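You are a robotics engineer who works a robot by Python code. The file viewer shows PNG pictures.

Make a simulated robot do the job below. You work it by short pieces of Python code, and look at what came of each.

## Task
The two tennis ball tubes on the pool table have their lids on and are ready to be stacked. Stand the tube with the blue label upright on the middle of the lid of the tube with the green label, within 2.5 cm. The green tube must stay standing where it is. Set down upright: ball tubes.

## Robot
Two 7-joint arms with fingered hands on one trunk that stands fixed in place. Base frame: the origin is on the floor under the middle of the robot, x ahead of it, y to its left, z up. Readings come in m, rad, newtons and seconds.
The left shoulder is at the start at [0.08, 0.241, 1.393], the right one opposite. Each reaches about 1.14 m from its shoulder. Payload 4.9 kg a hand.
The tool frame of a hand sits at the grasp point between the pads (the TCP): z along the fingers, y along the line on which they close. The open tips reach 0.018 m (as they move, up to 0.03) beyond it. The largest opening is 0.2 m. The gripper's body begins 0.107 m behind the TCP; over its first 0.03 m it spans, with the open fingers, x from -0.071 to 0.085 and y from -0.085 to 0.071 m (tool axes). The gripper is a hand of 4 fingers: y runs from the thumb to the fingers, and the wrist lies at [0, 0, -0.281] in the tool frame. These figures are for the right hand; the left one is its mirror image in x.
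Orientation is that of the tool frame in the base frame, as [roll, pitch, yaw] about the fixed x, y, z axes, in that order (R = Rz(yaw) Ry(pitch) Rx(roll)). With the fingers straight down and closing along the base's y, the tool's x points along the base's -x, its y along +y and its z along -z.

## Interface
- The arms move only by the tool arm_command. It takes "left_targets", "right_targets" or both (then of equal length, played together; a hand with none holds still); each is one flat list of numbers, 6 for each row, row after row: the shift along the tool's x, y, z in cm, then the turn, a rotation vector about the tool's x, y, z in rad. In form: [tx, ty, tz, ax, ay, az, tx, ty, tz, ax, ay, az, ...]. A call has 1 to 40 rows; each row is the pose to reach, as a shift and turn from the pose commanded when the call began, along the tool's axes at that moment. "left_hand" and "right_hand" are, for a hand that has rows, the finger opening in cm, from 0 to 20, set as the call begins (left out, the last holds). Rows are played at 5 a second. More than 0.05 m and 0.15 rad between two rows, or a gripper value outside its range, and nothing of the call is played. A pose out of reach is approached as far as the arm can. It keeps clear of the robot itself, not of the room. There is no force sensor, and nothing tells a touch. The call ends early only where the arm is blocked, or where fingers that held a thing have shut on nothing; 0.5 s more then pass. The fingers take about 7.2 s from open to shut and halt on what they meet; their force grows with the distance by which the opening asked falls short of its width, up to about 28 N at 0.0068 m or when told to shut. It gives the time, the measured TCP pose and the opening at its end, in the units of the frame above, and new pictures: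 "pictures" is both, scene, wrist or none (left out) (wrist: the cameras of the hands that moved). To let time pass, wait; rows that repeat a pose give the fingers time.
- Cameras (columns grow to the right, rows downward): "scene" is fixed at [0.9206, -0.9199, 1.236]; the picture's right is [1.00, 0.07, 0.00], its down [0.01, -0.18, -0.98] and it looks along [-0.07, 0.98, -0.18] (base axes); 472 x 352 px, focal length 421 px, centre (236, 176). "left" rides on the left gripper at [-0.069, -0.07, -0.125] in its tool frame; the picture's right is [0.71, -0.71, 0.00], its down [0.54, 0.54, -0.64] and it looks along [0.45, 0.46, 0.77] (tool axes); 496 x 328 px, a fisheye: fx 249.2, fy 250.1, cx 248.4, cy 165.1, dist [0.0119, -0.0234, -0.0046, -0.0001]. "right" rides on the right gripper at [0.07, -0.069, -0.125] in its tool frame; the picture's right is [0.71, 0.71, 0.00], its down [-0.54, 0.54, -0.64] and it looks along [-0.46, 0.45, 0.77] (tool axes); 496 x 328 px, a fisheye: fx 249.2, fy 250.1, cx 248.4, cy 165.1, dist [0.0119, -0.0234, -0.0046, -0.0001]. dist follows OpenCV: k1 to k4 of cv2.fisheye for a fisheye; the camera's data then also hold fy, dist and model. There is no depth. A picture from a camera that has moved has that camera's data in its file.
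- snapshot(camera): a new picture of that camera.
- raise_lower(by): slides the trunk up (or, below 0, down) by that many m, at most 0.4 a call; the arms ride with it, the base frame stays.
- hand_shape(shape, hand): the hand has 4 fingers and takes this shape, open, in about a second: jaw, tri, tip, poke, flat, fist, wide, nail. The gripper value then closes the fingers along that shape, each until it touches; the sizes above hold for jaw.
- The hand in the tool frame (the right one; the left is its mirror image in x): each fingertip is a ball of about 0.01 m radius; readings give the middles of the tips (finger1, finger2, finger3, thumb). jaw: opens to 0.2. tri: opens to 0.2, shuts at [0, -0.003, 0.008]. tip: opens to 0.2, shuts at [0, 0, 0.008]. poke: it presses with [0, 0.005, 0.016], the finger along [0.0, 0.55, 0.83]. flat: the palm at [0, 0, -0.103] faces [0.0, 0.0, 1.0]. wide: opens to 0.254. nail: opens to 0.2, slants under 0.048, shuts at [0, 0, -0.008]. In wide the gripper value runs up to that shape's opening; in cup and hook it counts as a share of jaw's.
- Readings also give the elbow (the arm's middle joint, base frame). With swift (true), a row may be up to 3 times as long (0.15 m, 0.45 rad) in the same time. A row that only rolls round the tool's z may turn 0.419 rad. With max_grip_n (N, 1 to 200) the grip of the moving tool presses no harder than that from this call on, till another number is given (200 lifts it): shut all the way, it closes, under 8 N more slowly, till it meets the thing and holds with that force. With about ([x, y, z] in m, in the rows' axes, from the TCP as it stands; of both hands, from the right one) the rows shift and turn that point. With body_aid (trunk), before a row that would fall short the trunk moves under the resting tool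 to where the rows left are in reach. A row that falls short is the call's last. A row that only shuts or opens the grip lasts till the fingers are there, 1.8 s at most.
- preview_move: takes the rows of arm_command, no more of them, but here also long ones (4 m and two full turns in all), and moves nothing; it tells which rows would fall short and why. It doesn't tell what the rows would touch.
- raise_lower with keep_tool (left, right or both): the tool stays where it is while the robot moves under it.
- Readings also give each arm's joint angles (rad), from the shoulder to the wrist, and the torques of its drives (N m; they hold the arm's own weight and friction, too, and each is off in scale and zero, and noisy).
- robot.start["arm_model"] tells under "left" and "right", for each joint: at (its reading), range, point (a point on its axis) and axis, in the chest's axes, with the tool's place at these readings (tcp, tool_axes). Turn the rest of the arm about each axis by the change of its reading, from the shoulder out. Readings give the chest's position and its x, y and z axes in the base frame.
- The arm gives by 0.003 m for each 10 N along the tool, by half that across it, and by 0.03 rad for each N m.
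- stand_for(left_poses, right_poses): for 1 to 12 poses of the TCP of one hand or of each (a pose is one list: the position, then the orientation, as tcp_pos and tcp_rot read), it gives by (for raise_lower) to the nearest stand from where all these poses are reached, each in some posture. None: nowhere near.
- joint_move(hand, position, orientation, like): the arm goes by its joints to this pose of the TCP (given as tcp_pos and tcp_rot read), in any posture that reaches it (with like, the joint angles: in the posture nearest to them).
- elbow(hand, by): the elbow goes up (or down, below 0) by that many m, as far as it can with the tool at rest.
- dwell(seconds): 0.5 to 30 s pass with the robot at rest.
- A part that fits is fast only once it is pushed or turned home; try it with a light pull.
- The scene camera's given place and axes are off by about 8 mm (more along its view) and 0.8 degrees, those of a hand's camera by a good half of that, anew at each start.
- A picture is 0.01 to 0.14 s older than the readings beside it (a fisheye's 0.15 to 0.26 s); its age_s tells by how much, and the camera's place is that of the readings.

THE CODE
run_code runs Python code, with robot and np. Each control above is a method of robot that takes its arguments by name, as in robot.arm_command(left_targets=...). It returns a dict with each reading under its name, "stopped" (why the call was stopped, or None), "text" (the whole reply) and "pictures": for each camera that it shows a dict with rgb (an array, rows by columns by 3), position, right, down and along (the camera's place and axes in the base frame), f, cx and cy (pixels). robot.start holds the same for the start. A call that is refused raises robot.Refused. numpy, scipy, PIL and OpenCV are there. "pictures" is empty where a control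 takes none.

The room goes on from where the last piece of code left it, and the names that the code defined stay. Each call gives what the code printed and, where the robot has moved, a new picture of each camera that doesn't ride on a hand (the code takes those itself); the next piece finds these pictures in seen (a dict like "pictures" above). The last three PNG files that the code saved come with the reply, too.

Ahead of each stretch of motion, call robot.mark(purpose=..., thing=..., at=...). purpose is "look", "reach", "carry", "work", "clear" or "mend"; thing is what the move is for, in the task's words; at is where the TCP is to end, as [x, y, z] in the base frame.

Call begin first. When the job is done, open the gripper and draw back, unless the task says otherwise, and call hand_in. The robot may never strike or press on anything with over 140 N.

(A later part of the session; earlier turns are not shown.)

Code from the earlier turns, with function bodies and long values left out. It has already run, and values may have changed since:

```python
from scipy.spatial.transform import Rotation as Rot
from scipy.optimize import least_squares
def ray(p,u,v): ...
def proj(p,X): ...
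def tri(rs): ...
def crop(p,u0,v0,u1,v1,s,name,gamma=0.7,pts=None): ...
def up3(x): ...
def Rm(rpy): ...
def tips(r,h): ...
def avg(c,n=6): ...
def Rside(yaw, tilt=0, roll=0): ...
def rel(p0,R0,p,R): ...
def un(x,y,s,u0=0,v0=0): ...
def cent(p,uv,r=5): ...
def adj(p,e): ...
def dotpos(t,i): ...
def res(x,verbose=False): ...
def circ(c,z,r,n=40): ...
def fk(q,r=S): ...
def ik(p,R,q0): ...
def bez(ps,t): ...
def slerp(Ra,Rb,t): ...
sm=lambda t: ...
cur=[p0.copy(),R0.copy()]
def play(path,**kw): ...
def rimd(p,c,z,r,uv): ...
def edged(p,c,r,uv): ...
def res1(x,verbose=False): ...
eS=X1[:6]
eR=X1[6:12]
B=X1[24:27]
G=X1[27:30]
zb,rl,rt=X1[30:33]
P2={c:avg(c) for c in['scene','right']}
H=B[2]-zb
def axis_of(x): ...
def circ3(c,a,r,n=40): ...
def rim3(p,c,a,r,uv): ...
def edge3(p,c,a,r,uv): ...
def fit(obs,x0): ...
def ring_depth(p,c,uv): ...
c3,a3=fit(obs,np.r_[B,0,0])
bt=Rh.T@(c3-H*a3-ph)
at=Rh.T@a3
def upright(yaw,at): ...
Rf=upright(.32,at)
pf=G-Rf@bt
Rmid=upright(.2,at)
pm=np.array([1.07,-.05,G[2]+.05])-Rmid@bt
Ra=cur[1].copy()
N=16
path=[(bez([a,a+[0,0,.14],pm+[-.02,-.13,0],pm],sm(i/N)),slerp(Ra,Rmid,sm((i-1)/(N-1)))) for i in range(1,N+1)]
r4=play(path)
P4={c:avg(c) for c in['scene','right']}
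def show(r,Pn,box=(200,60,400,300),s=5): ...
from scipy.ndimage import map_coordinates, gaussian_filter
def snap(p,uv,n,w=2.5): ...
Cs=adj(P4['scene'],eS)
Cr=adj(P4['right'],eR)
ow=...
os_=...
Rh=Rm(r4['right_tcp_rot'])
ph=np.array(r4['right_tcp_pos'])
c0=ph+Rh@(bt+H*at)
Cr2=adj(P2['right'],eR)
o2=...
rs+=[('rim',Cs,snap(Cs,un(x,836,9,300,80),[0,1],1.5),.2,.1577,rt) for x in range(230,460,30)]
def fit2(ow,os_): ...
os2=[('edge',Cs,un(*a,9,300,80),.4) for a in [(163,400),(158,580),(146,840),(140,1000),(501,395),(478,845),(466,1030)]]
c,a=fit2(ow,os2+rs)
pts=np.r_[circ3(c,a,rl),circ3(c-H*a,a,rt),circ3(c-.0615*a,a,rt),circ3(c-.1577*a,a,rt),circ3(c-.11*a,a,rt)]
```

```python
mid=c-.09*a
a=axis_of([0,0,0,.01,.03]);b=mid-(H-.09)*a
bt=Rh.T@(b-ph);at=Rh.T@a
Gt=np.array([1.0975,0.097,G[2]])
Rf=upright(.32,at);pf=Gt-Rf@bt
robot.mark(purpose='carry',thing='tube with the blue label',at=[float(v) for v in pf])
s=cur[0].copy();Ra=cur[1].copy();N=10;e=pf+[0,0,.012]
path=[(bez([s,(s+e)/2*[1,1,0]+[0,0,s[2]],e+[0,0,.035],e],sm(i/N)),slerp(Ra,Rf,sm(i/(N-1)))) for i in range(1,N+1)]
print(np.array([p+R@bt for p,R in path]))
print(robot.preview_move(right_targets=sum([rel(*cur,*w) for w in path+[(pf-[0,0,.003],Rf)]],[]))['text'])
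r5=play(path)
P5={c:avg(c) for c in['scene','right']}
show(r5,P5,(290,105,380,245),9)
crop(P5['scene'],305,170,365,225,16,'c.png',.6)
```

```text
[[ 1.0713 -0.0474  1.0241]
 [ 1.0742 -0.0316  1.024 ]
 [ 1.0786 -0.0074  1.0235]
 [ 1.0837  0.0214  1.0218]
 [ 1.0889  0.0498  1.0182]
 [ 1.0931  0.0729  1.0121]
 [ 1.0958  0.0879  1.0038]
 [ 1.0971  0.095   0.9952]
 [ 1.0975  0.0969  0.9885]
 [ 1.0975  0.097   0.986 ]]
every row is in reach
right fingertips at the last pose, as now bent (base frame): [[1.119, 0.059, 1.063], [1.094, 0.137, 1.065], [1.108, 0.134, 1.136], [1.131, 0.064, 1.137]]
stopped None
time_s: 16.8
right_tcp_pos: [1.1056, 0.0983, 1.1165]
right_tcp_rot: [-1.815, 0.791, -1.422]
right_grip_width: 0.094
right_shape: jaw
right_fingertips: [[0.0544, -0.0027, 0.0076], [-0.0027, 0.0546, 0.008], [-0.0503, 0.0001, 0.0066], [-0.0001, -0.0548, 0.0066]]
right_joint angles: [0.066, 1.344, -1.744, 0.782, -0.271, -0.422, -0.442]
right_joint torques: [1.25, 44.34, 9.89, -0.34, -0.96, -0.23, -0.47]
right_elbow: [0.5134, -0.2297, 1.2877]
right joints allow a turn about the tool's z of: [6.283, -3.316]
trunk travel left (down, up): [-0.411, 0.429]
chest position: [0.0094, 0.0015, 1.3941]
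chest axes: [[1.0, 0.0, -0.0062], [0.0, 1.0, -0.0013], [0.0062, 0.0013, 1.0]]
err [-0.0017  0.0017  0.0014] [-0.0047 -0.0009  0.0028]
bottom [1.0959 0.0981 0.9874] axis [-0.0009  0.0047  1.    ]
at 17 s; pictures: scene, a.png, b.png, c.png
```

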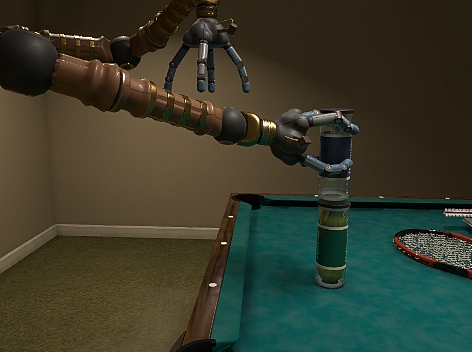

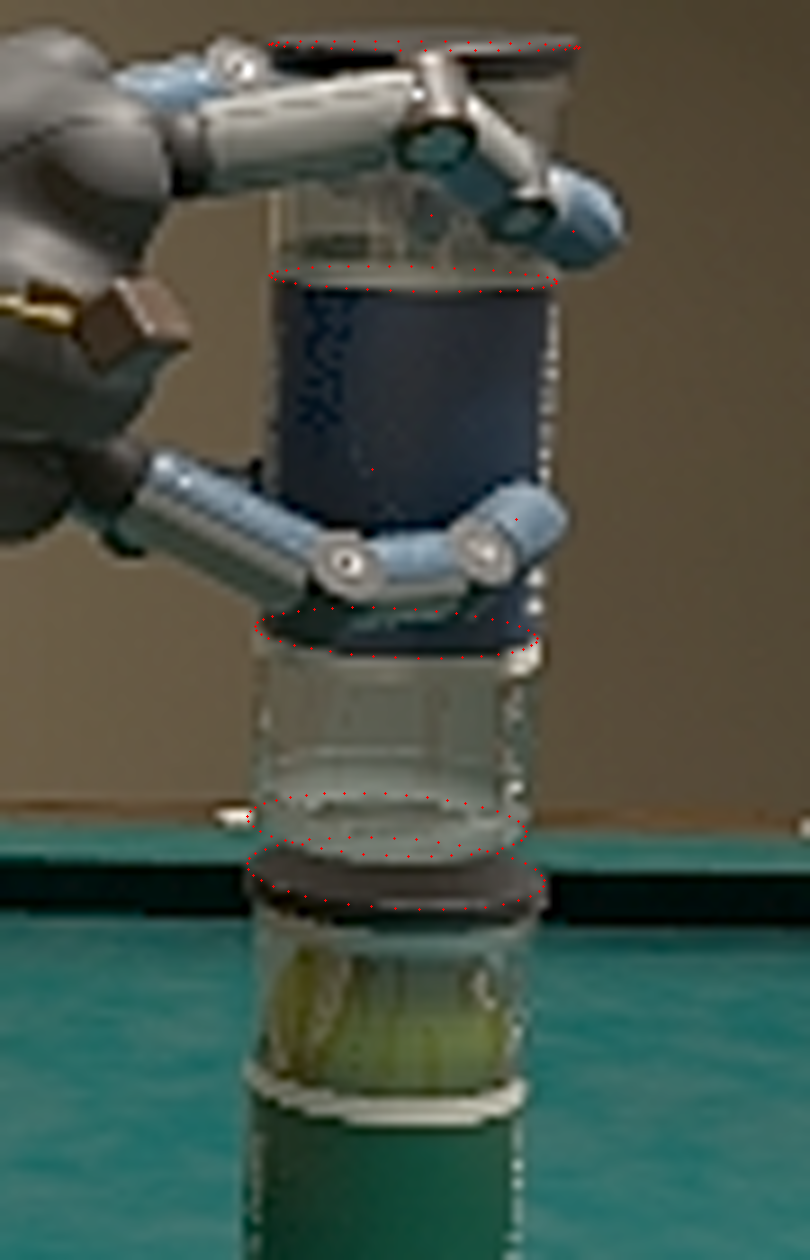

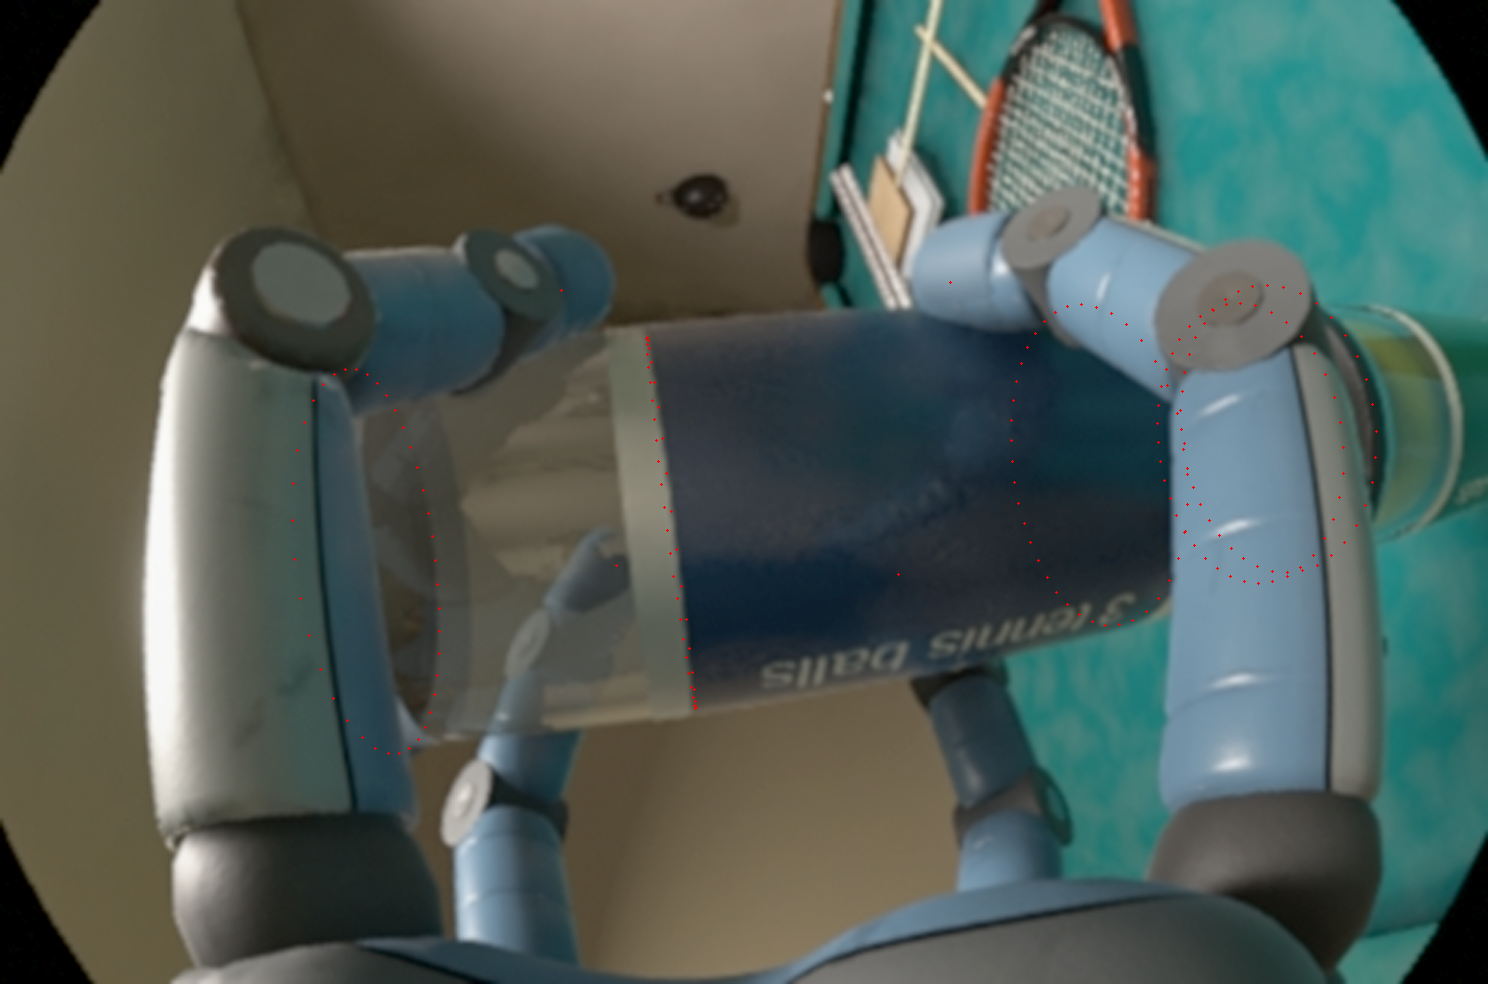

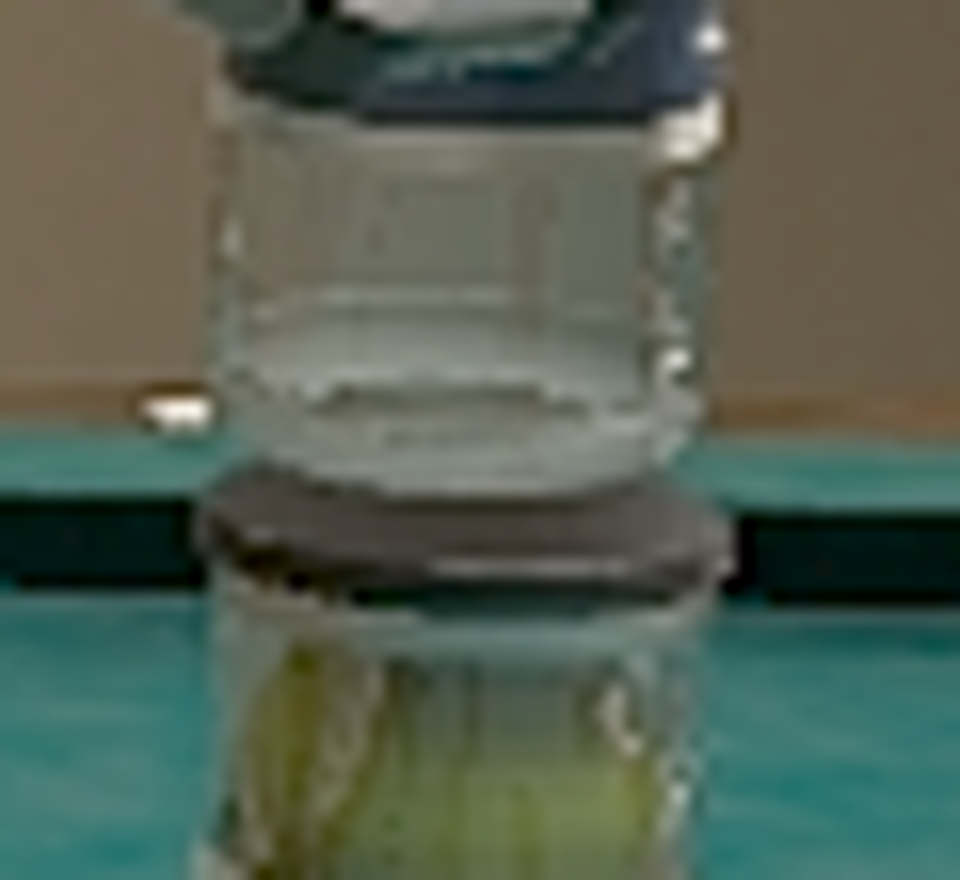

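```python
Cr=adj(P5['right'],eR)
uv=[snap(Cr,un(*a,3),n,1.5) for a,n in [((1405,315),(.5,-.8)),((1437,347),(.85,-.5)),((1458,392),(1,-.3)),((1464,440),(1,0)),((1455,485),(.9,.4)),((1432,519),(.6,.8))]]
sg=least_squares(lambda x:[rimd(Cr,x,G[2]-.0615,rt,u) for u in uv],G[:2],x_scale=.01);print('green by wrist',sg.x,sg.fun)
assert np.linalg.norm(sg.x-[1.096,.098])<.006
s=cur[0].copy();N=5
r6=play([(s+np.array([0.0005,0,-.013])*sm(i/N),Rf) for i in range(1,N+1)])
P6={c:avg(c) for c in['scene','right']}
show(r6,P6,(290,105,380,245),9)
crop(P6['scene'],305,170,365,225,16,'c.png',.6)
```

```text
green by wrist [1.0973 0.0985] [ 0.1698 -0.0193 -0.0934 -0.1606  0.071   0.1401]
stopped None
time_s: 18.3
right_tcp_pos: [1.106, 0.0979, 1.1066]
right_tcp_rot: [-1.817, 0.786, -1.422]
right_grip_width: 0.0944
right_shape: jaw
right_fingertips: [[0.0544, -0.0027, 0.0076], [-0.0027, 0.0546, 0.008], [-0.0514, -0.0007, 0.007], [0.0003, -0.0564, 0.0074]]
right_joint angles: [0.047, 1.323, -1.728, 0.738, -0.311, -0.401, -0.422]
right_joint torques: [1.32, 39.5, 6.97, -0.21, -0.23, 0.22, -0.34]
right_elbow: [0.5123, -0.2216, 1.2763]
right joints allow a turn about the tool's z of: [6.283, -3.316]
trunk travel left (down, up): [-0.411, 0.429]
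chest position: [0.0078, 0.0021, 1.3944]
chest axes: [[1.0, 0.0, -0.0055], [0.0, 1.0, -0.0014], [0.0055, 0.0014, 1.0]]
err [-0.0018  0.0013  0.0045] [-0.0099 -0.0002  0.0042]
bottom [1.0962 0.097  0.9775] axis [-0.0002  0.0099  1.    ]
at 18 s; pictures: scene, a.png, b.png, c.png
```

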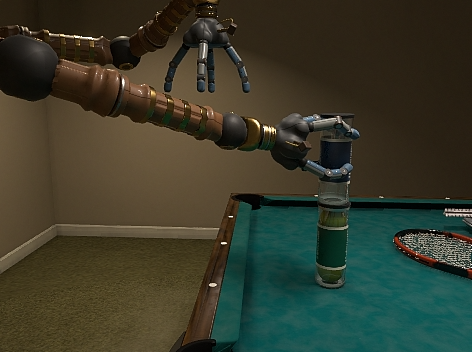

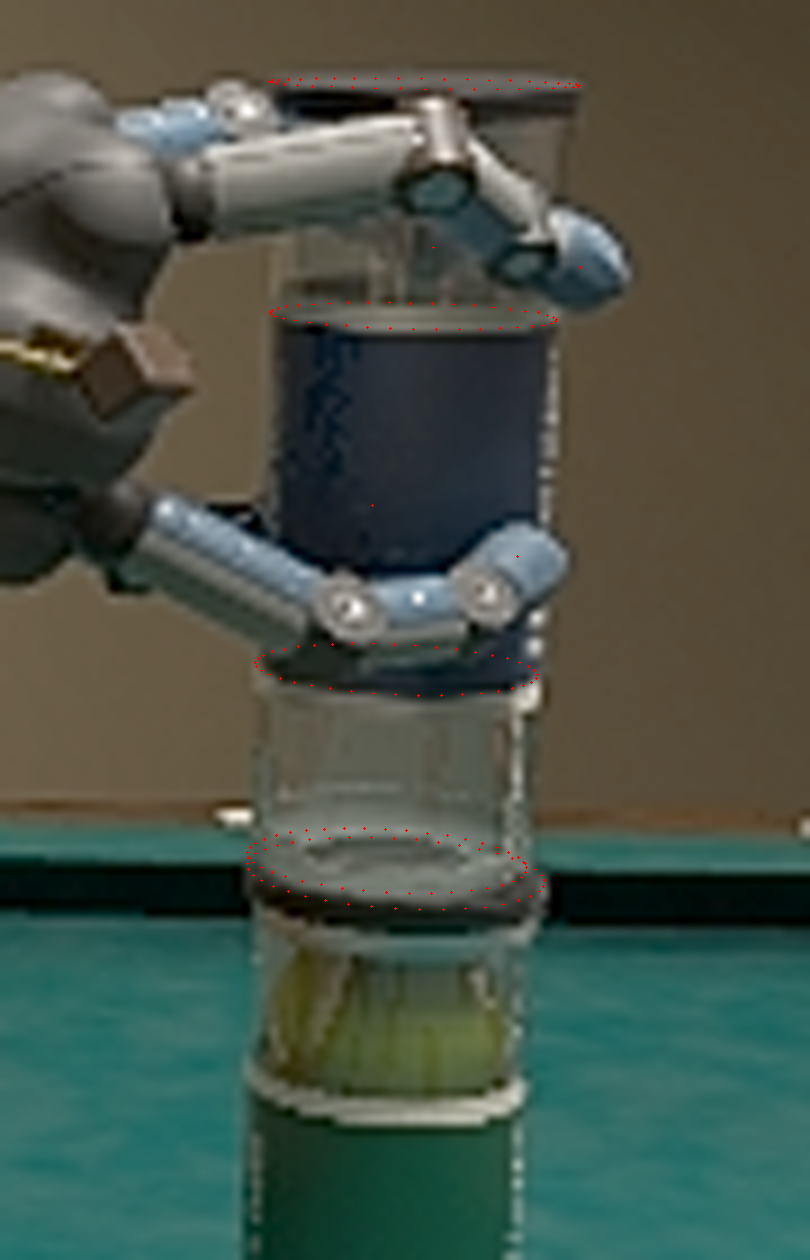

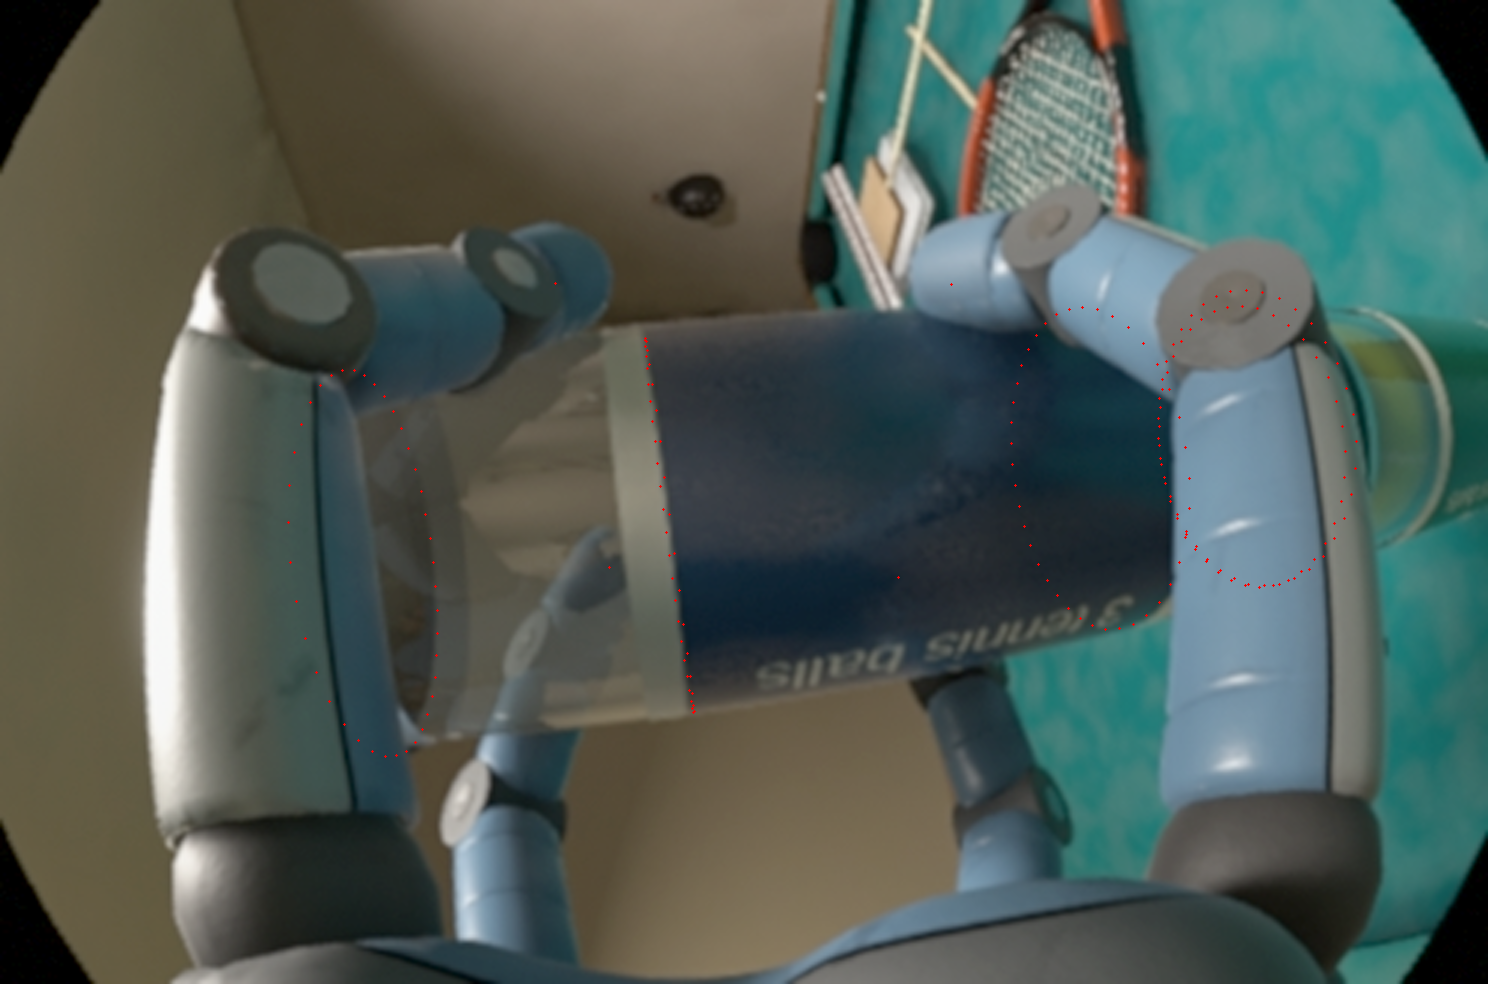

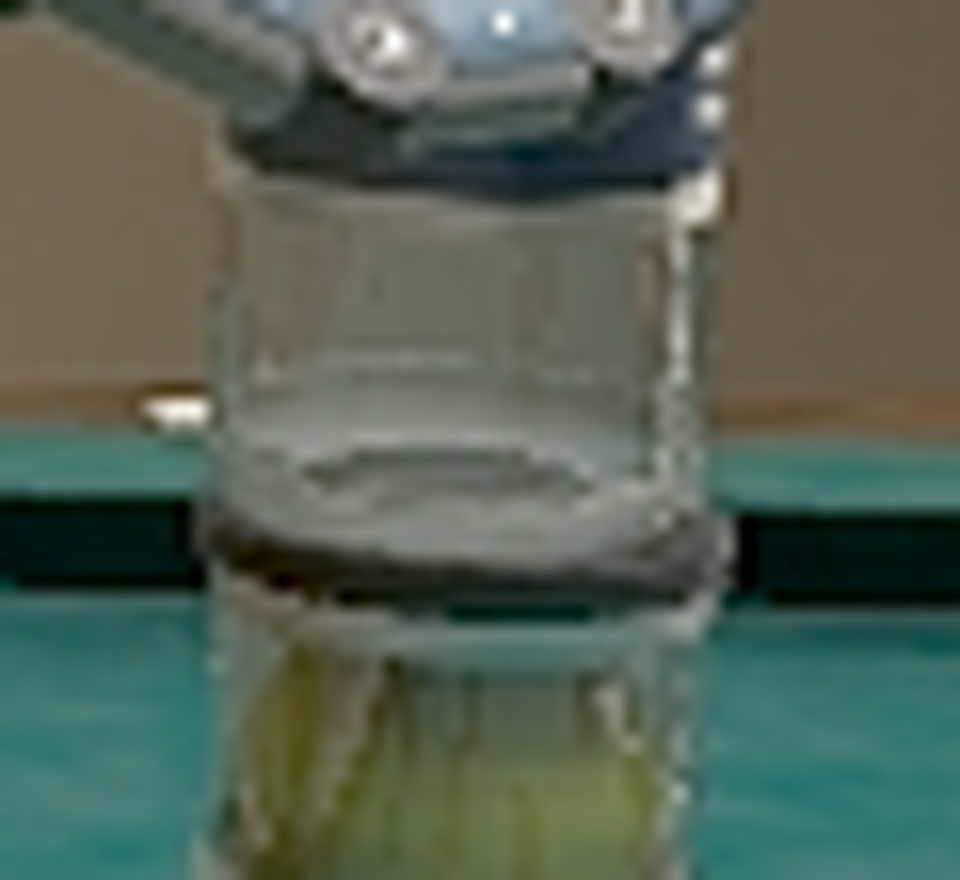

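```python
back=np.array([np.cos(.32),np.sin(.32),0])
pe=cur[0]-.19*back+[0,0,.04]
robot.mark(purpose='clear',thing='tube with the blue label',at=[float(v) for v in pe])
r7=play([(cur[0],cur[1])],right_hand=16)
P7={c:avg(c) for c in['scene','right']}
show(r7,P7,(290,105,380,245),9)
```

```text
stopped None
time_s: 20.3
right_tcp_pos: [1.1061, 0.0972, 1.1041]
right_tcp_rot: [-1.816, 0.79, -1.421]
right_grip_width: 0.1583
right_shape: jaw
right_fingertips: [[0.0894, 0.0003, 0.008], [0.0004, 0.0886, 0.0079], [-0.0888, -0.0002, 0.0081], [-0.0005, -0.0892, 0.0072]]
right_joint angles: [0.051, 1.319, -1.724, 0.742, -0.321, -0.407, -0.415]
right_joint torques: [1.33, 44.76, 9.18, -0.52, -0.79, -0.26, -0.48]
right_elbow: [0.5147, -0.2225, 1.2763]
right joints allow a turn about the tool's z of: [6.283, -3.316]
trunk travel left (down, up): [-0.411, 0.429]
chest position: [0.0088, 0.0017, 1.3941]
chest axes: [[1.0, 0.0, -0.0062], [0.0, 1.0, -0.0014], [0.0062, 0.0014, 1.0]]
err [-0.0017  0.0006  0.002 ] [-0.0058 -0.0003  0.0045]
bottom [1.0963 0.0968 0.975 ] axis [-0.0003  0.0058  1.    ]
at 20 s; pictures: scene, a.png, b.png
```

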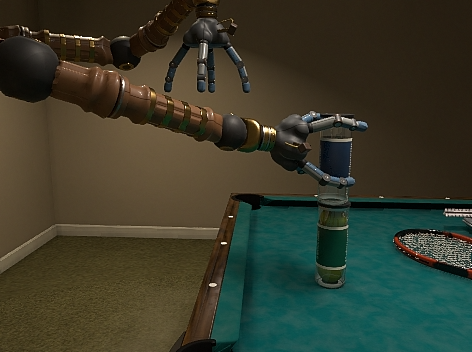

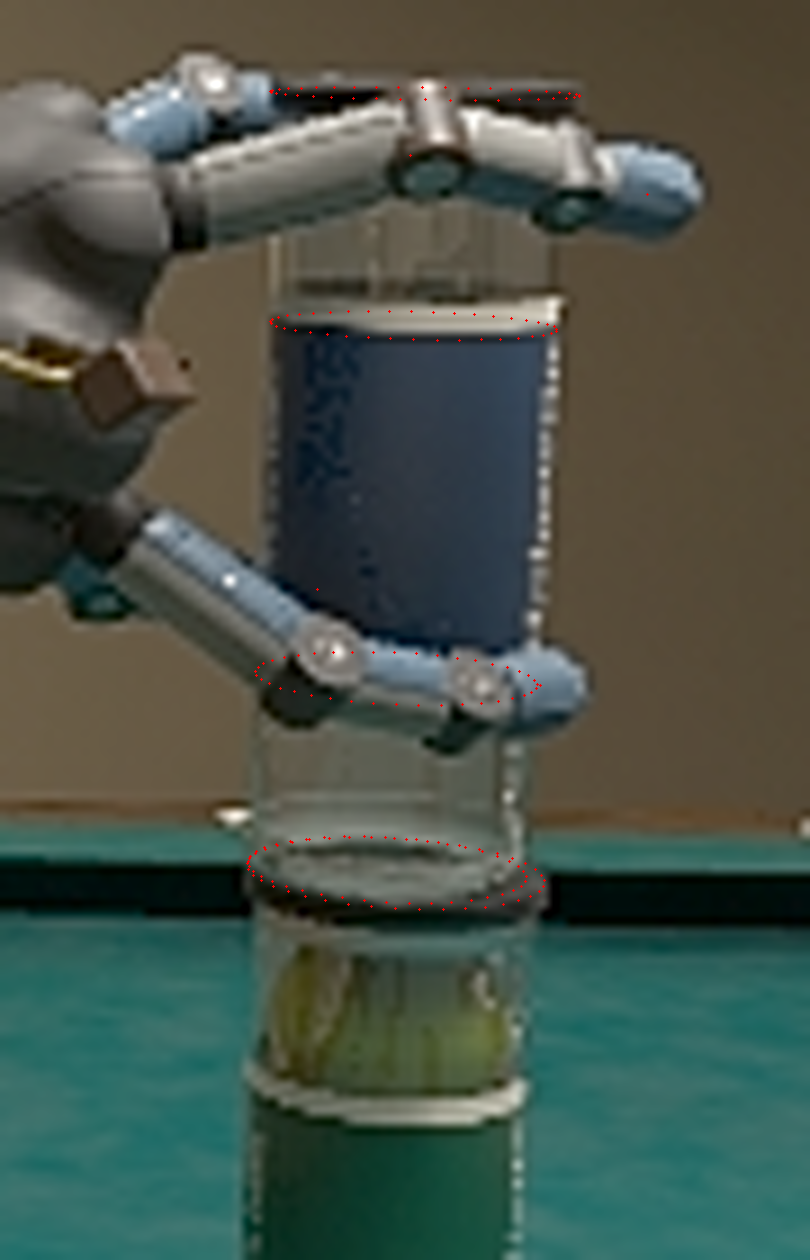

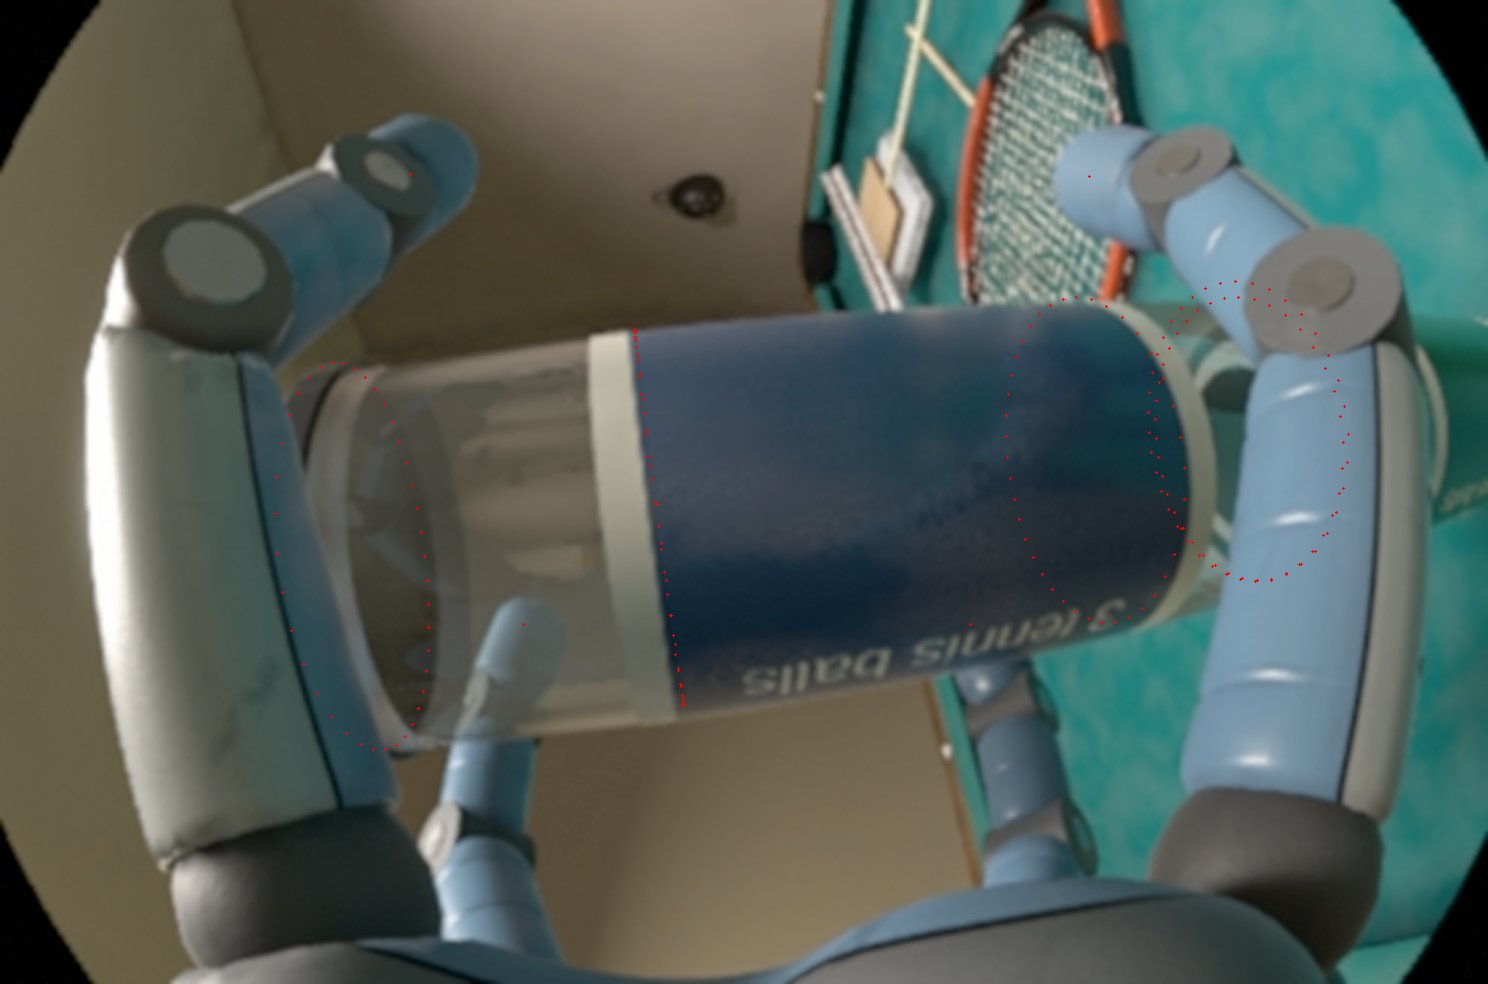

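```python
s=cur[0].copy();N=10
path=[(s+(pe-s)*sm(i/N),Rf) for i in range(1,N+1)]
side=np.array([-back[1],back[0],0]);off=(tips(r7,'right')-Gt)@side;print('tip side offsets',off)
assert np.abs(off).min()>.056
pv=robot.preview_move(right_targets=sum([rel(*cur,*w) for w in path],[]))['text'];print(pv)
assert 'every row is in reach' in pv
r8=play(path,right_hand=20)
P8={c:avg(c) for c in['scene','right']}
pts=np.r_[circ(Gt,G[2],rl),circ(Gt,G[2]+.214,rl),circ(Gt,zb,rt)]
crop(P8['scene'],250,100,390,300,6,'a.png',.7,proj(adj(P8['scene'],eS),pts))
crop(P8['right'],0,0,496,328,3,'b.png',.7,proj(adj(P8['right'],eR),pts))
```

```text
tip side offsets [-0.0643  0.0611  0.059  -0.0664]
every row is in reach
right fingertips at the last pose, as now bent (base frame): [[0.943, -0.022, 1.078], [0.904, 0.098, 1.081], [0.925, 0.102, 1.205], [0.964, -0.018, 1.202]]
stopped None
time_s: 23.5
right_tcp_pos: [0.926, 0.0367, 1.1433]
right_tcp_rot: [-1.815, 0.792, -1.422]
right_grip_width: 0.1999
right_shape: jaw
right_fingertips: [[0.1102, -0.0008, 0.0081], [0.0, 0.1101, 0.0078], [-0.1094, -0.0003, 0.0075], [0.0001, -0.1103, 0.0081]]
right_joint angles: [0.49, 1.403, -1.852, 1.672, -0.195, -0.89, -0.565]
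right_joint torques: [0.86, 32.96, 15.34, 1.73, -1.65, -0.09, -0.55]
right_elbow: [0.4843, -0.4124, 1.3083]
right joints allow a turn about the tool's z of: [6.283, -3.316]
trunk travel left (down, up): [-0.411, 0.429]
chest position: [0.008, 0.0012, 1.3931]
chest axes: [[1.0, 0.0, -0.0058], [0.0, 1.0, -0.0007], [0.0058, 0.0007, 1.0]]
err [-0.0015 -0.0001  0.0012] [-0.0038 -0.0007  0.0028]
at 23 s; pictures: scene, a.png, b.png
```

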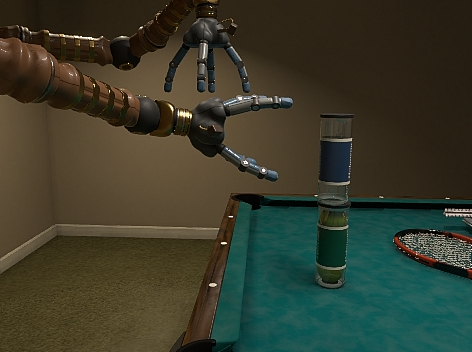

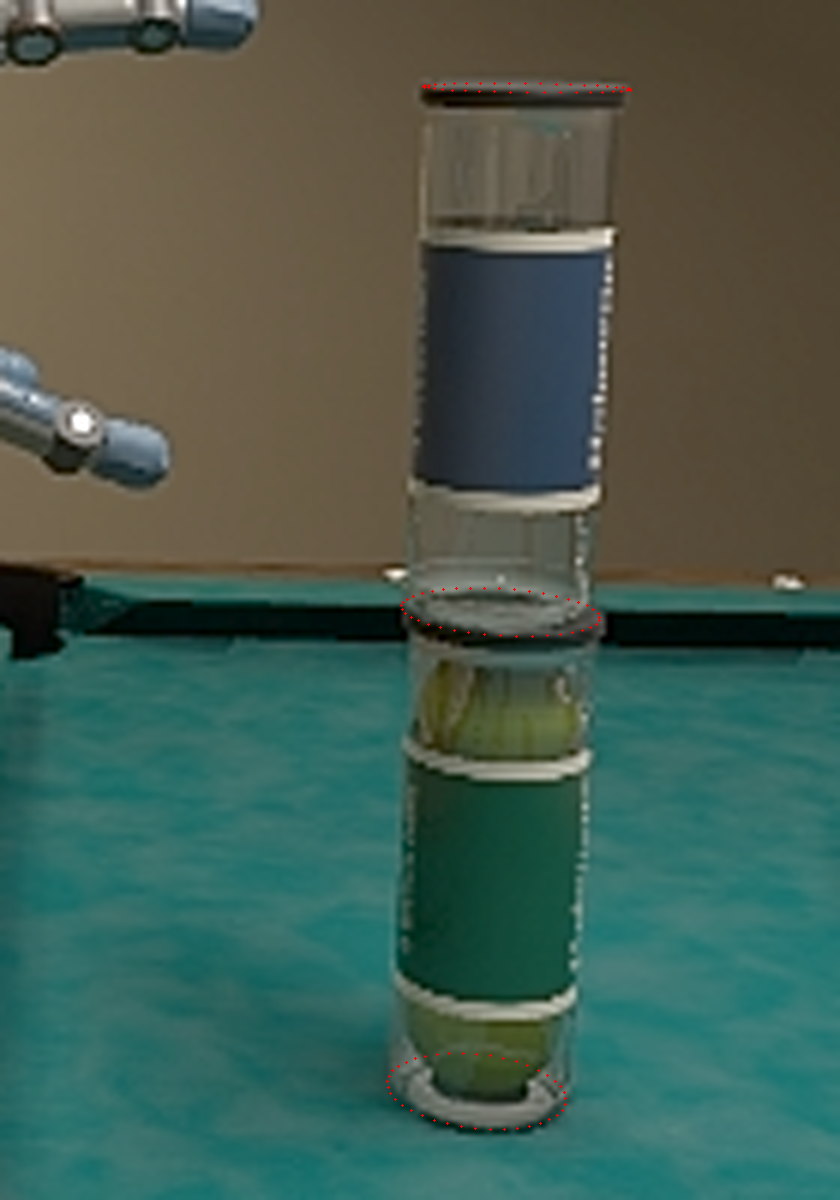

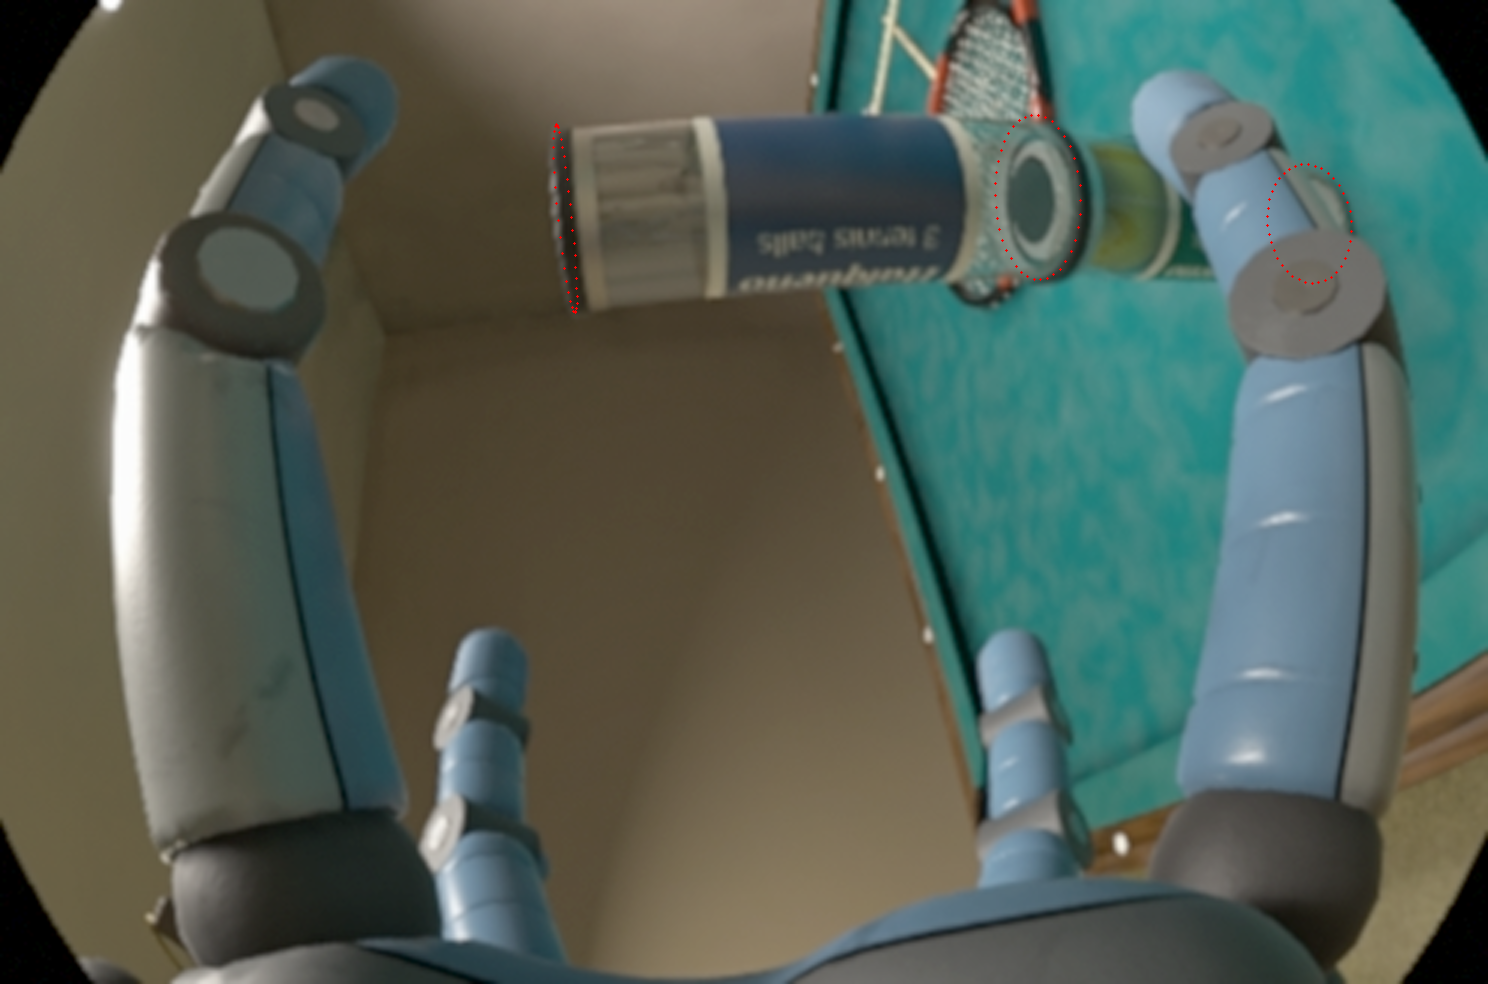

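Request:
hand_in()

```text
Handed in.
```

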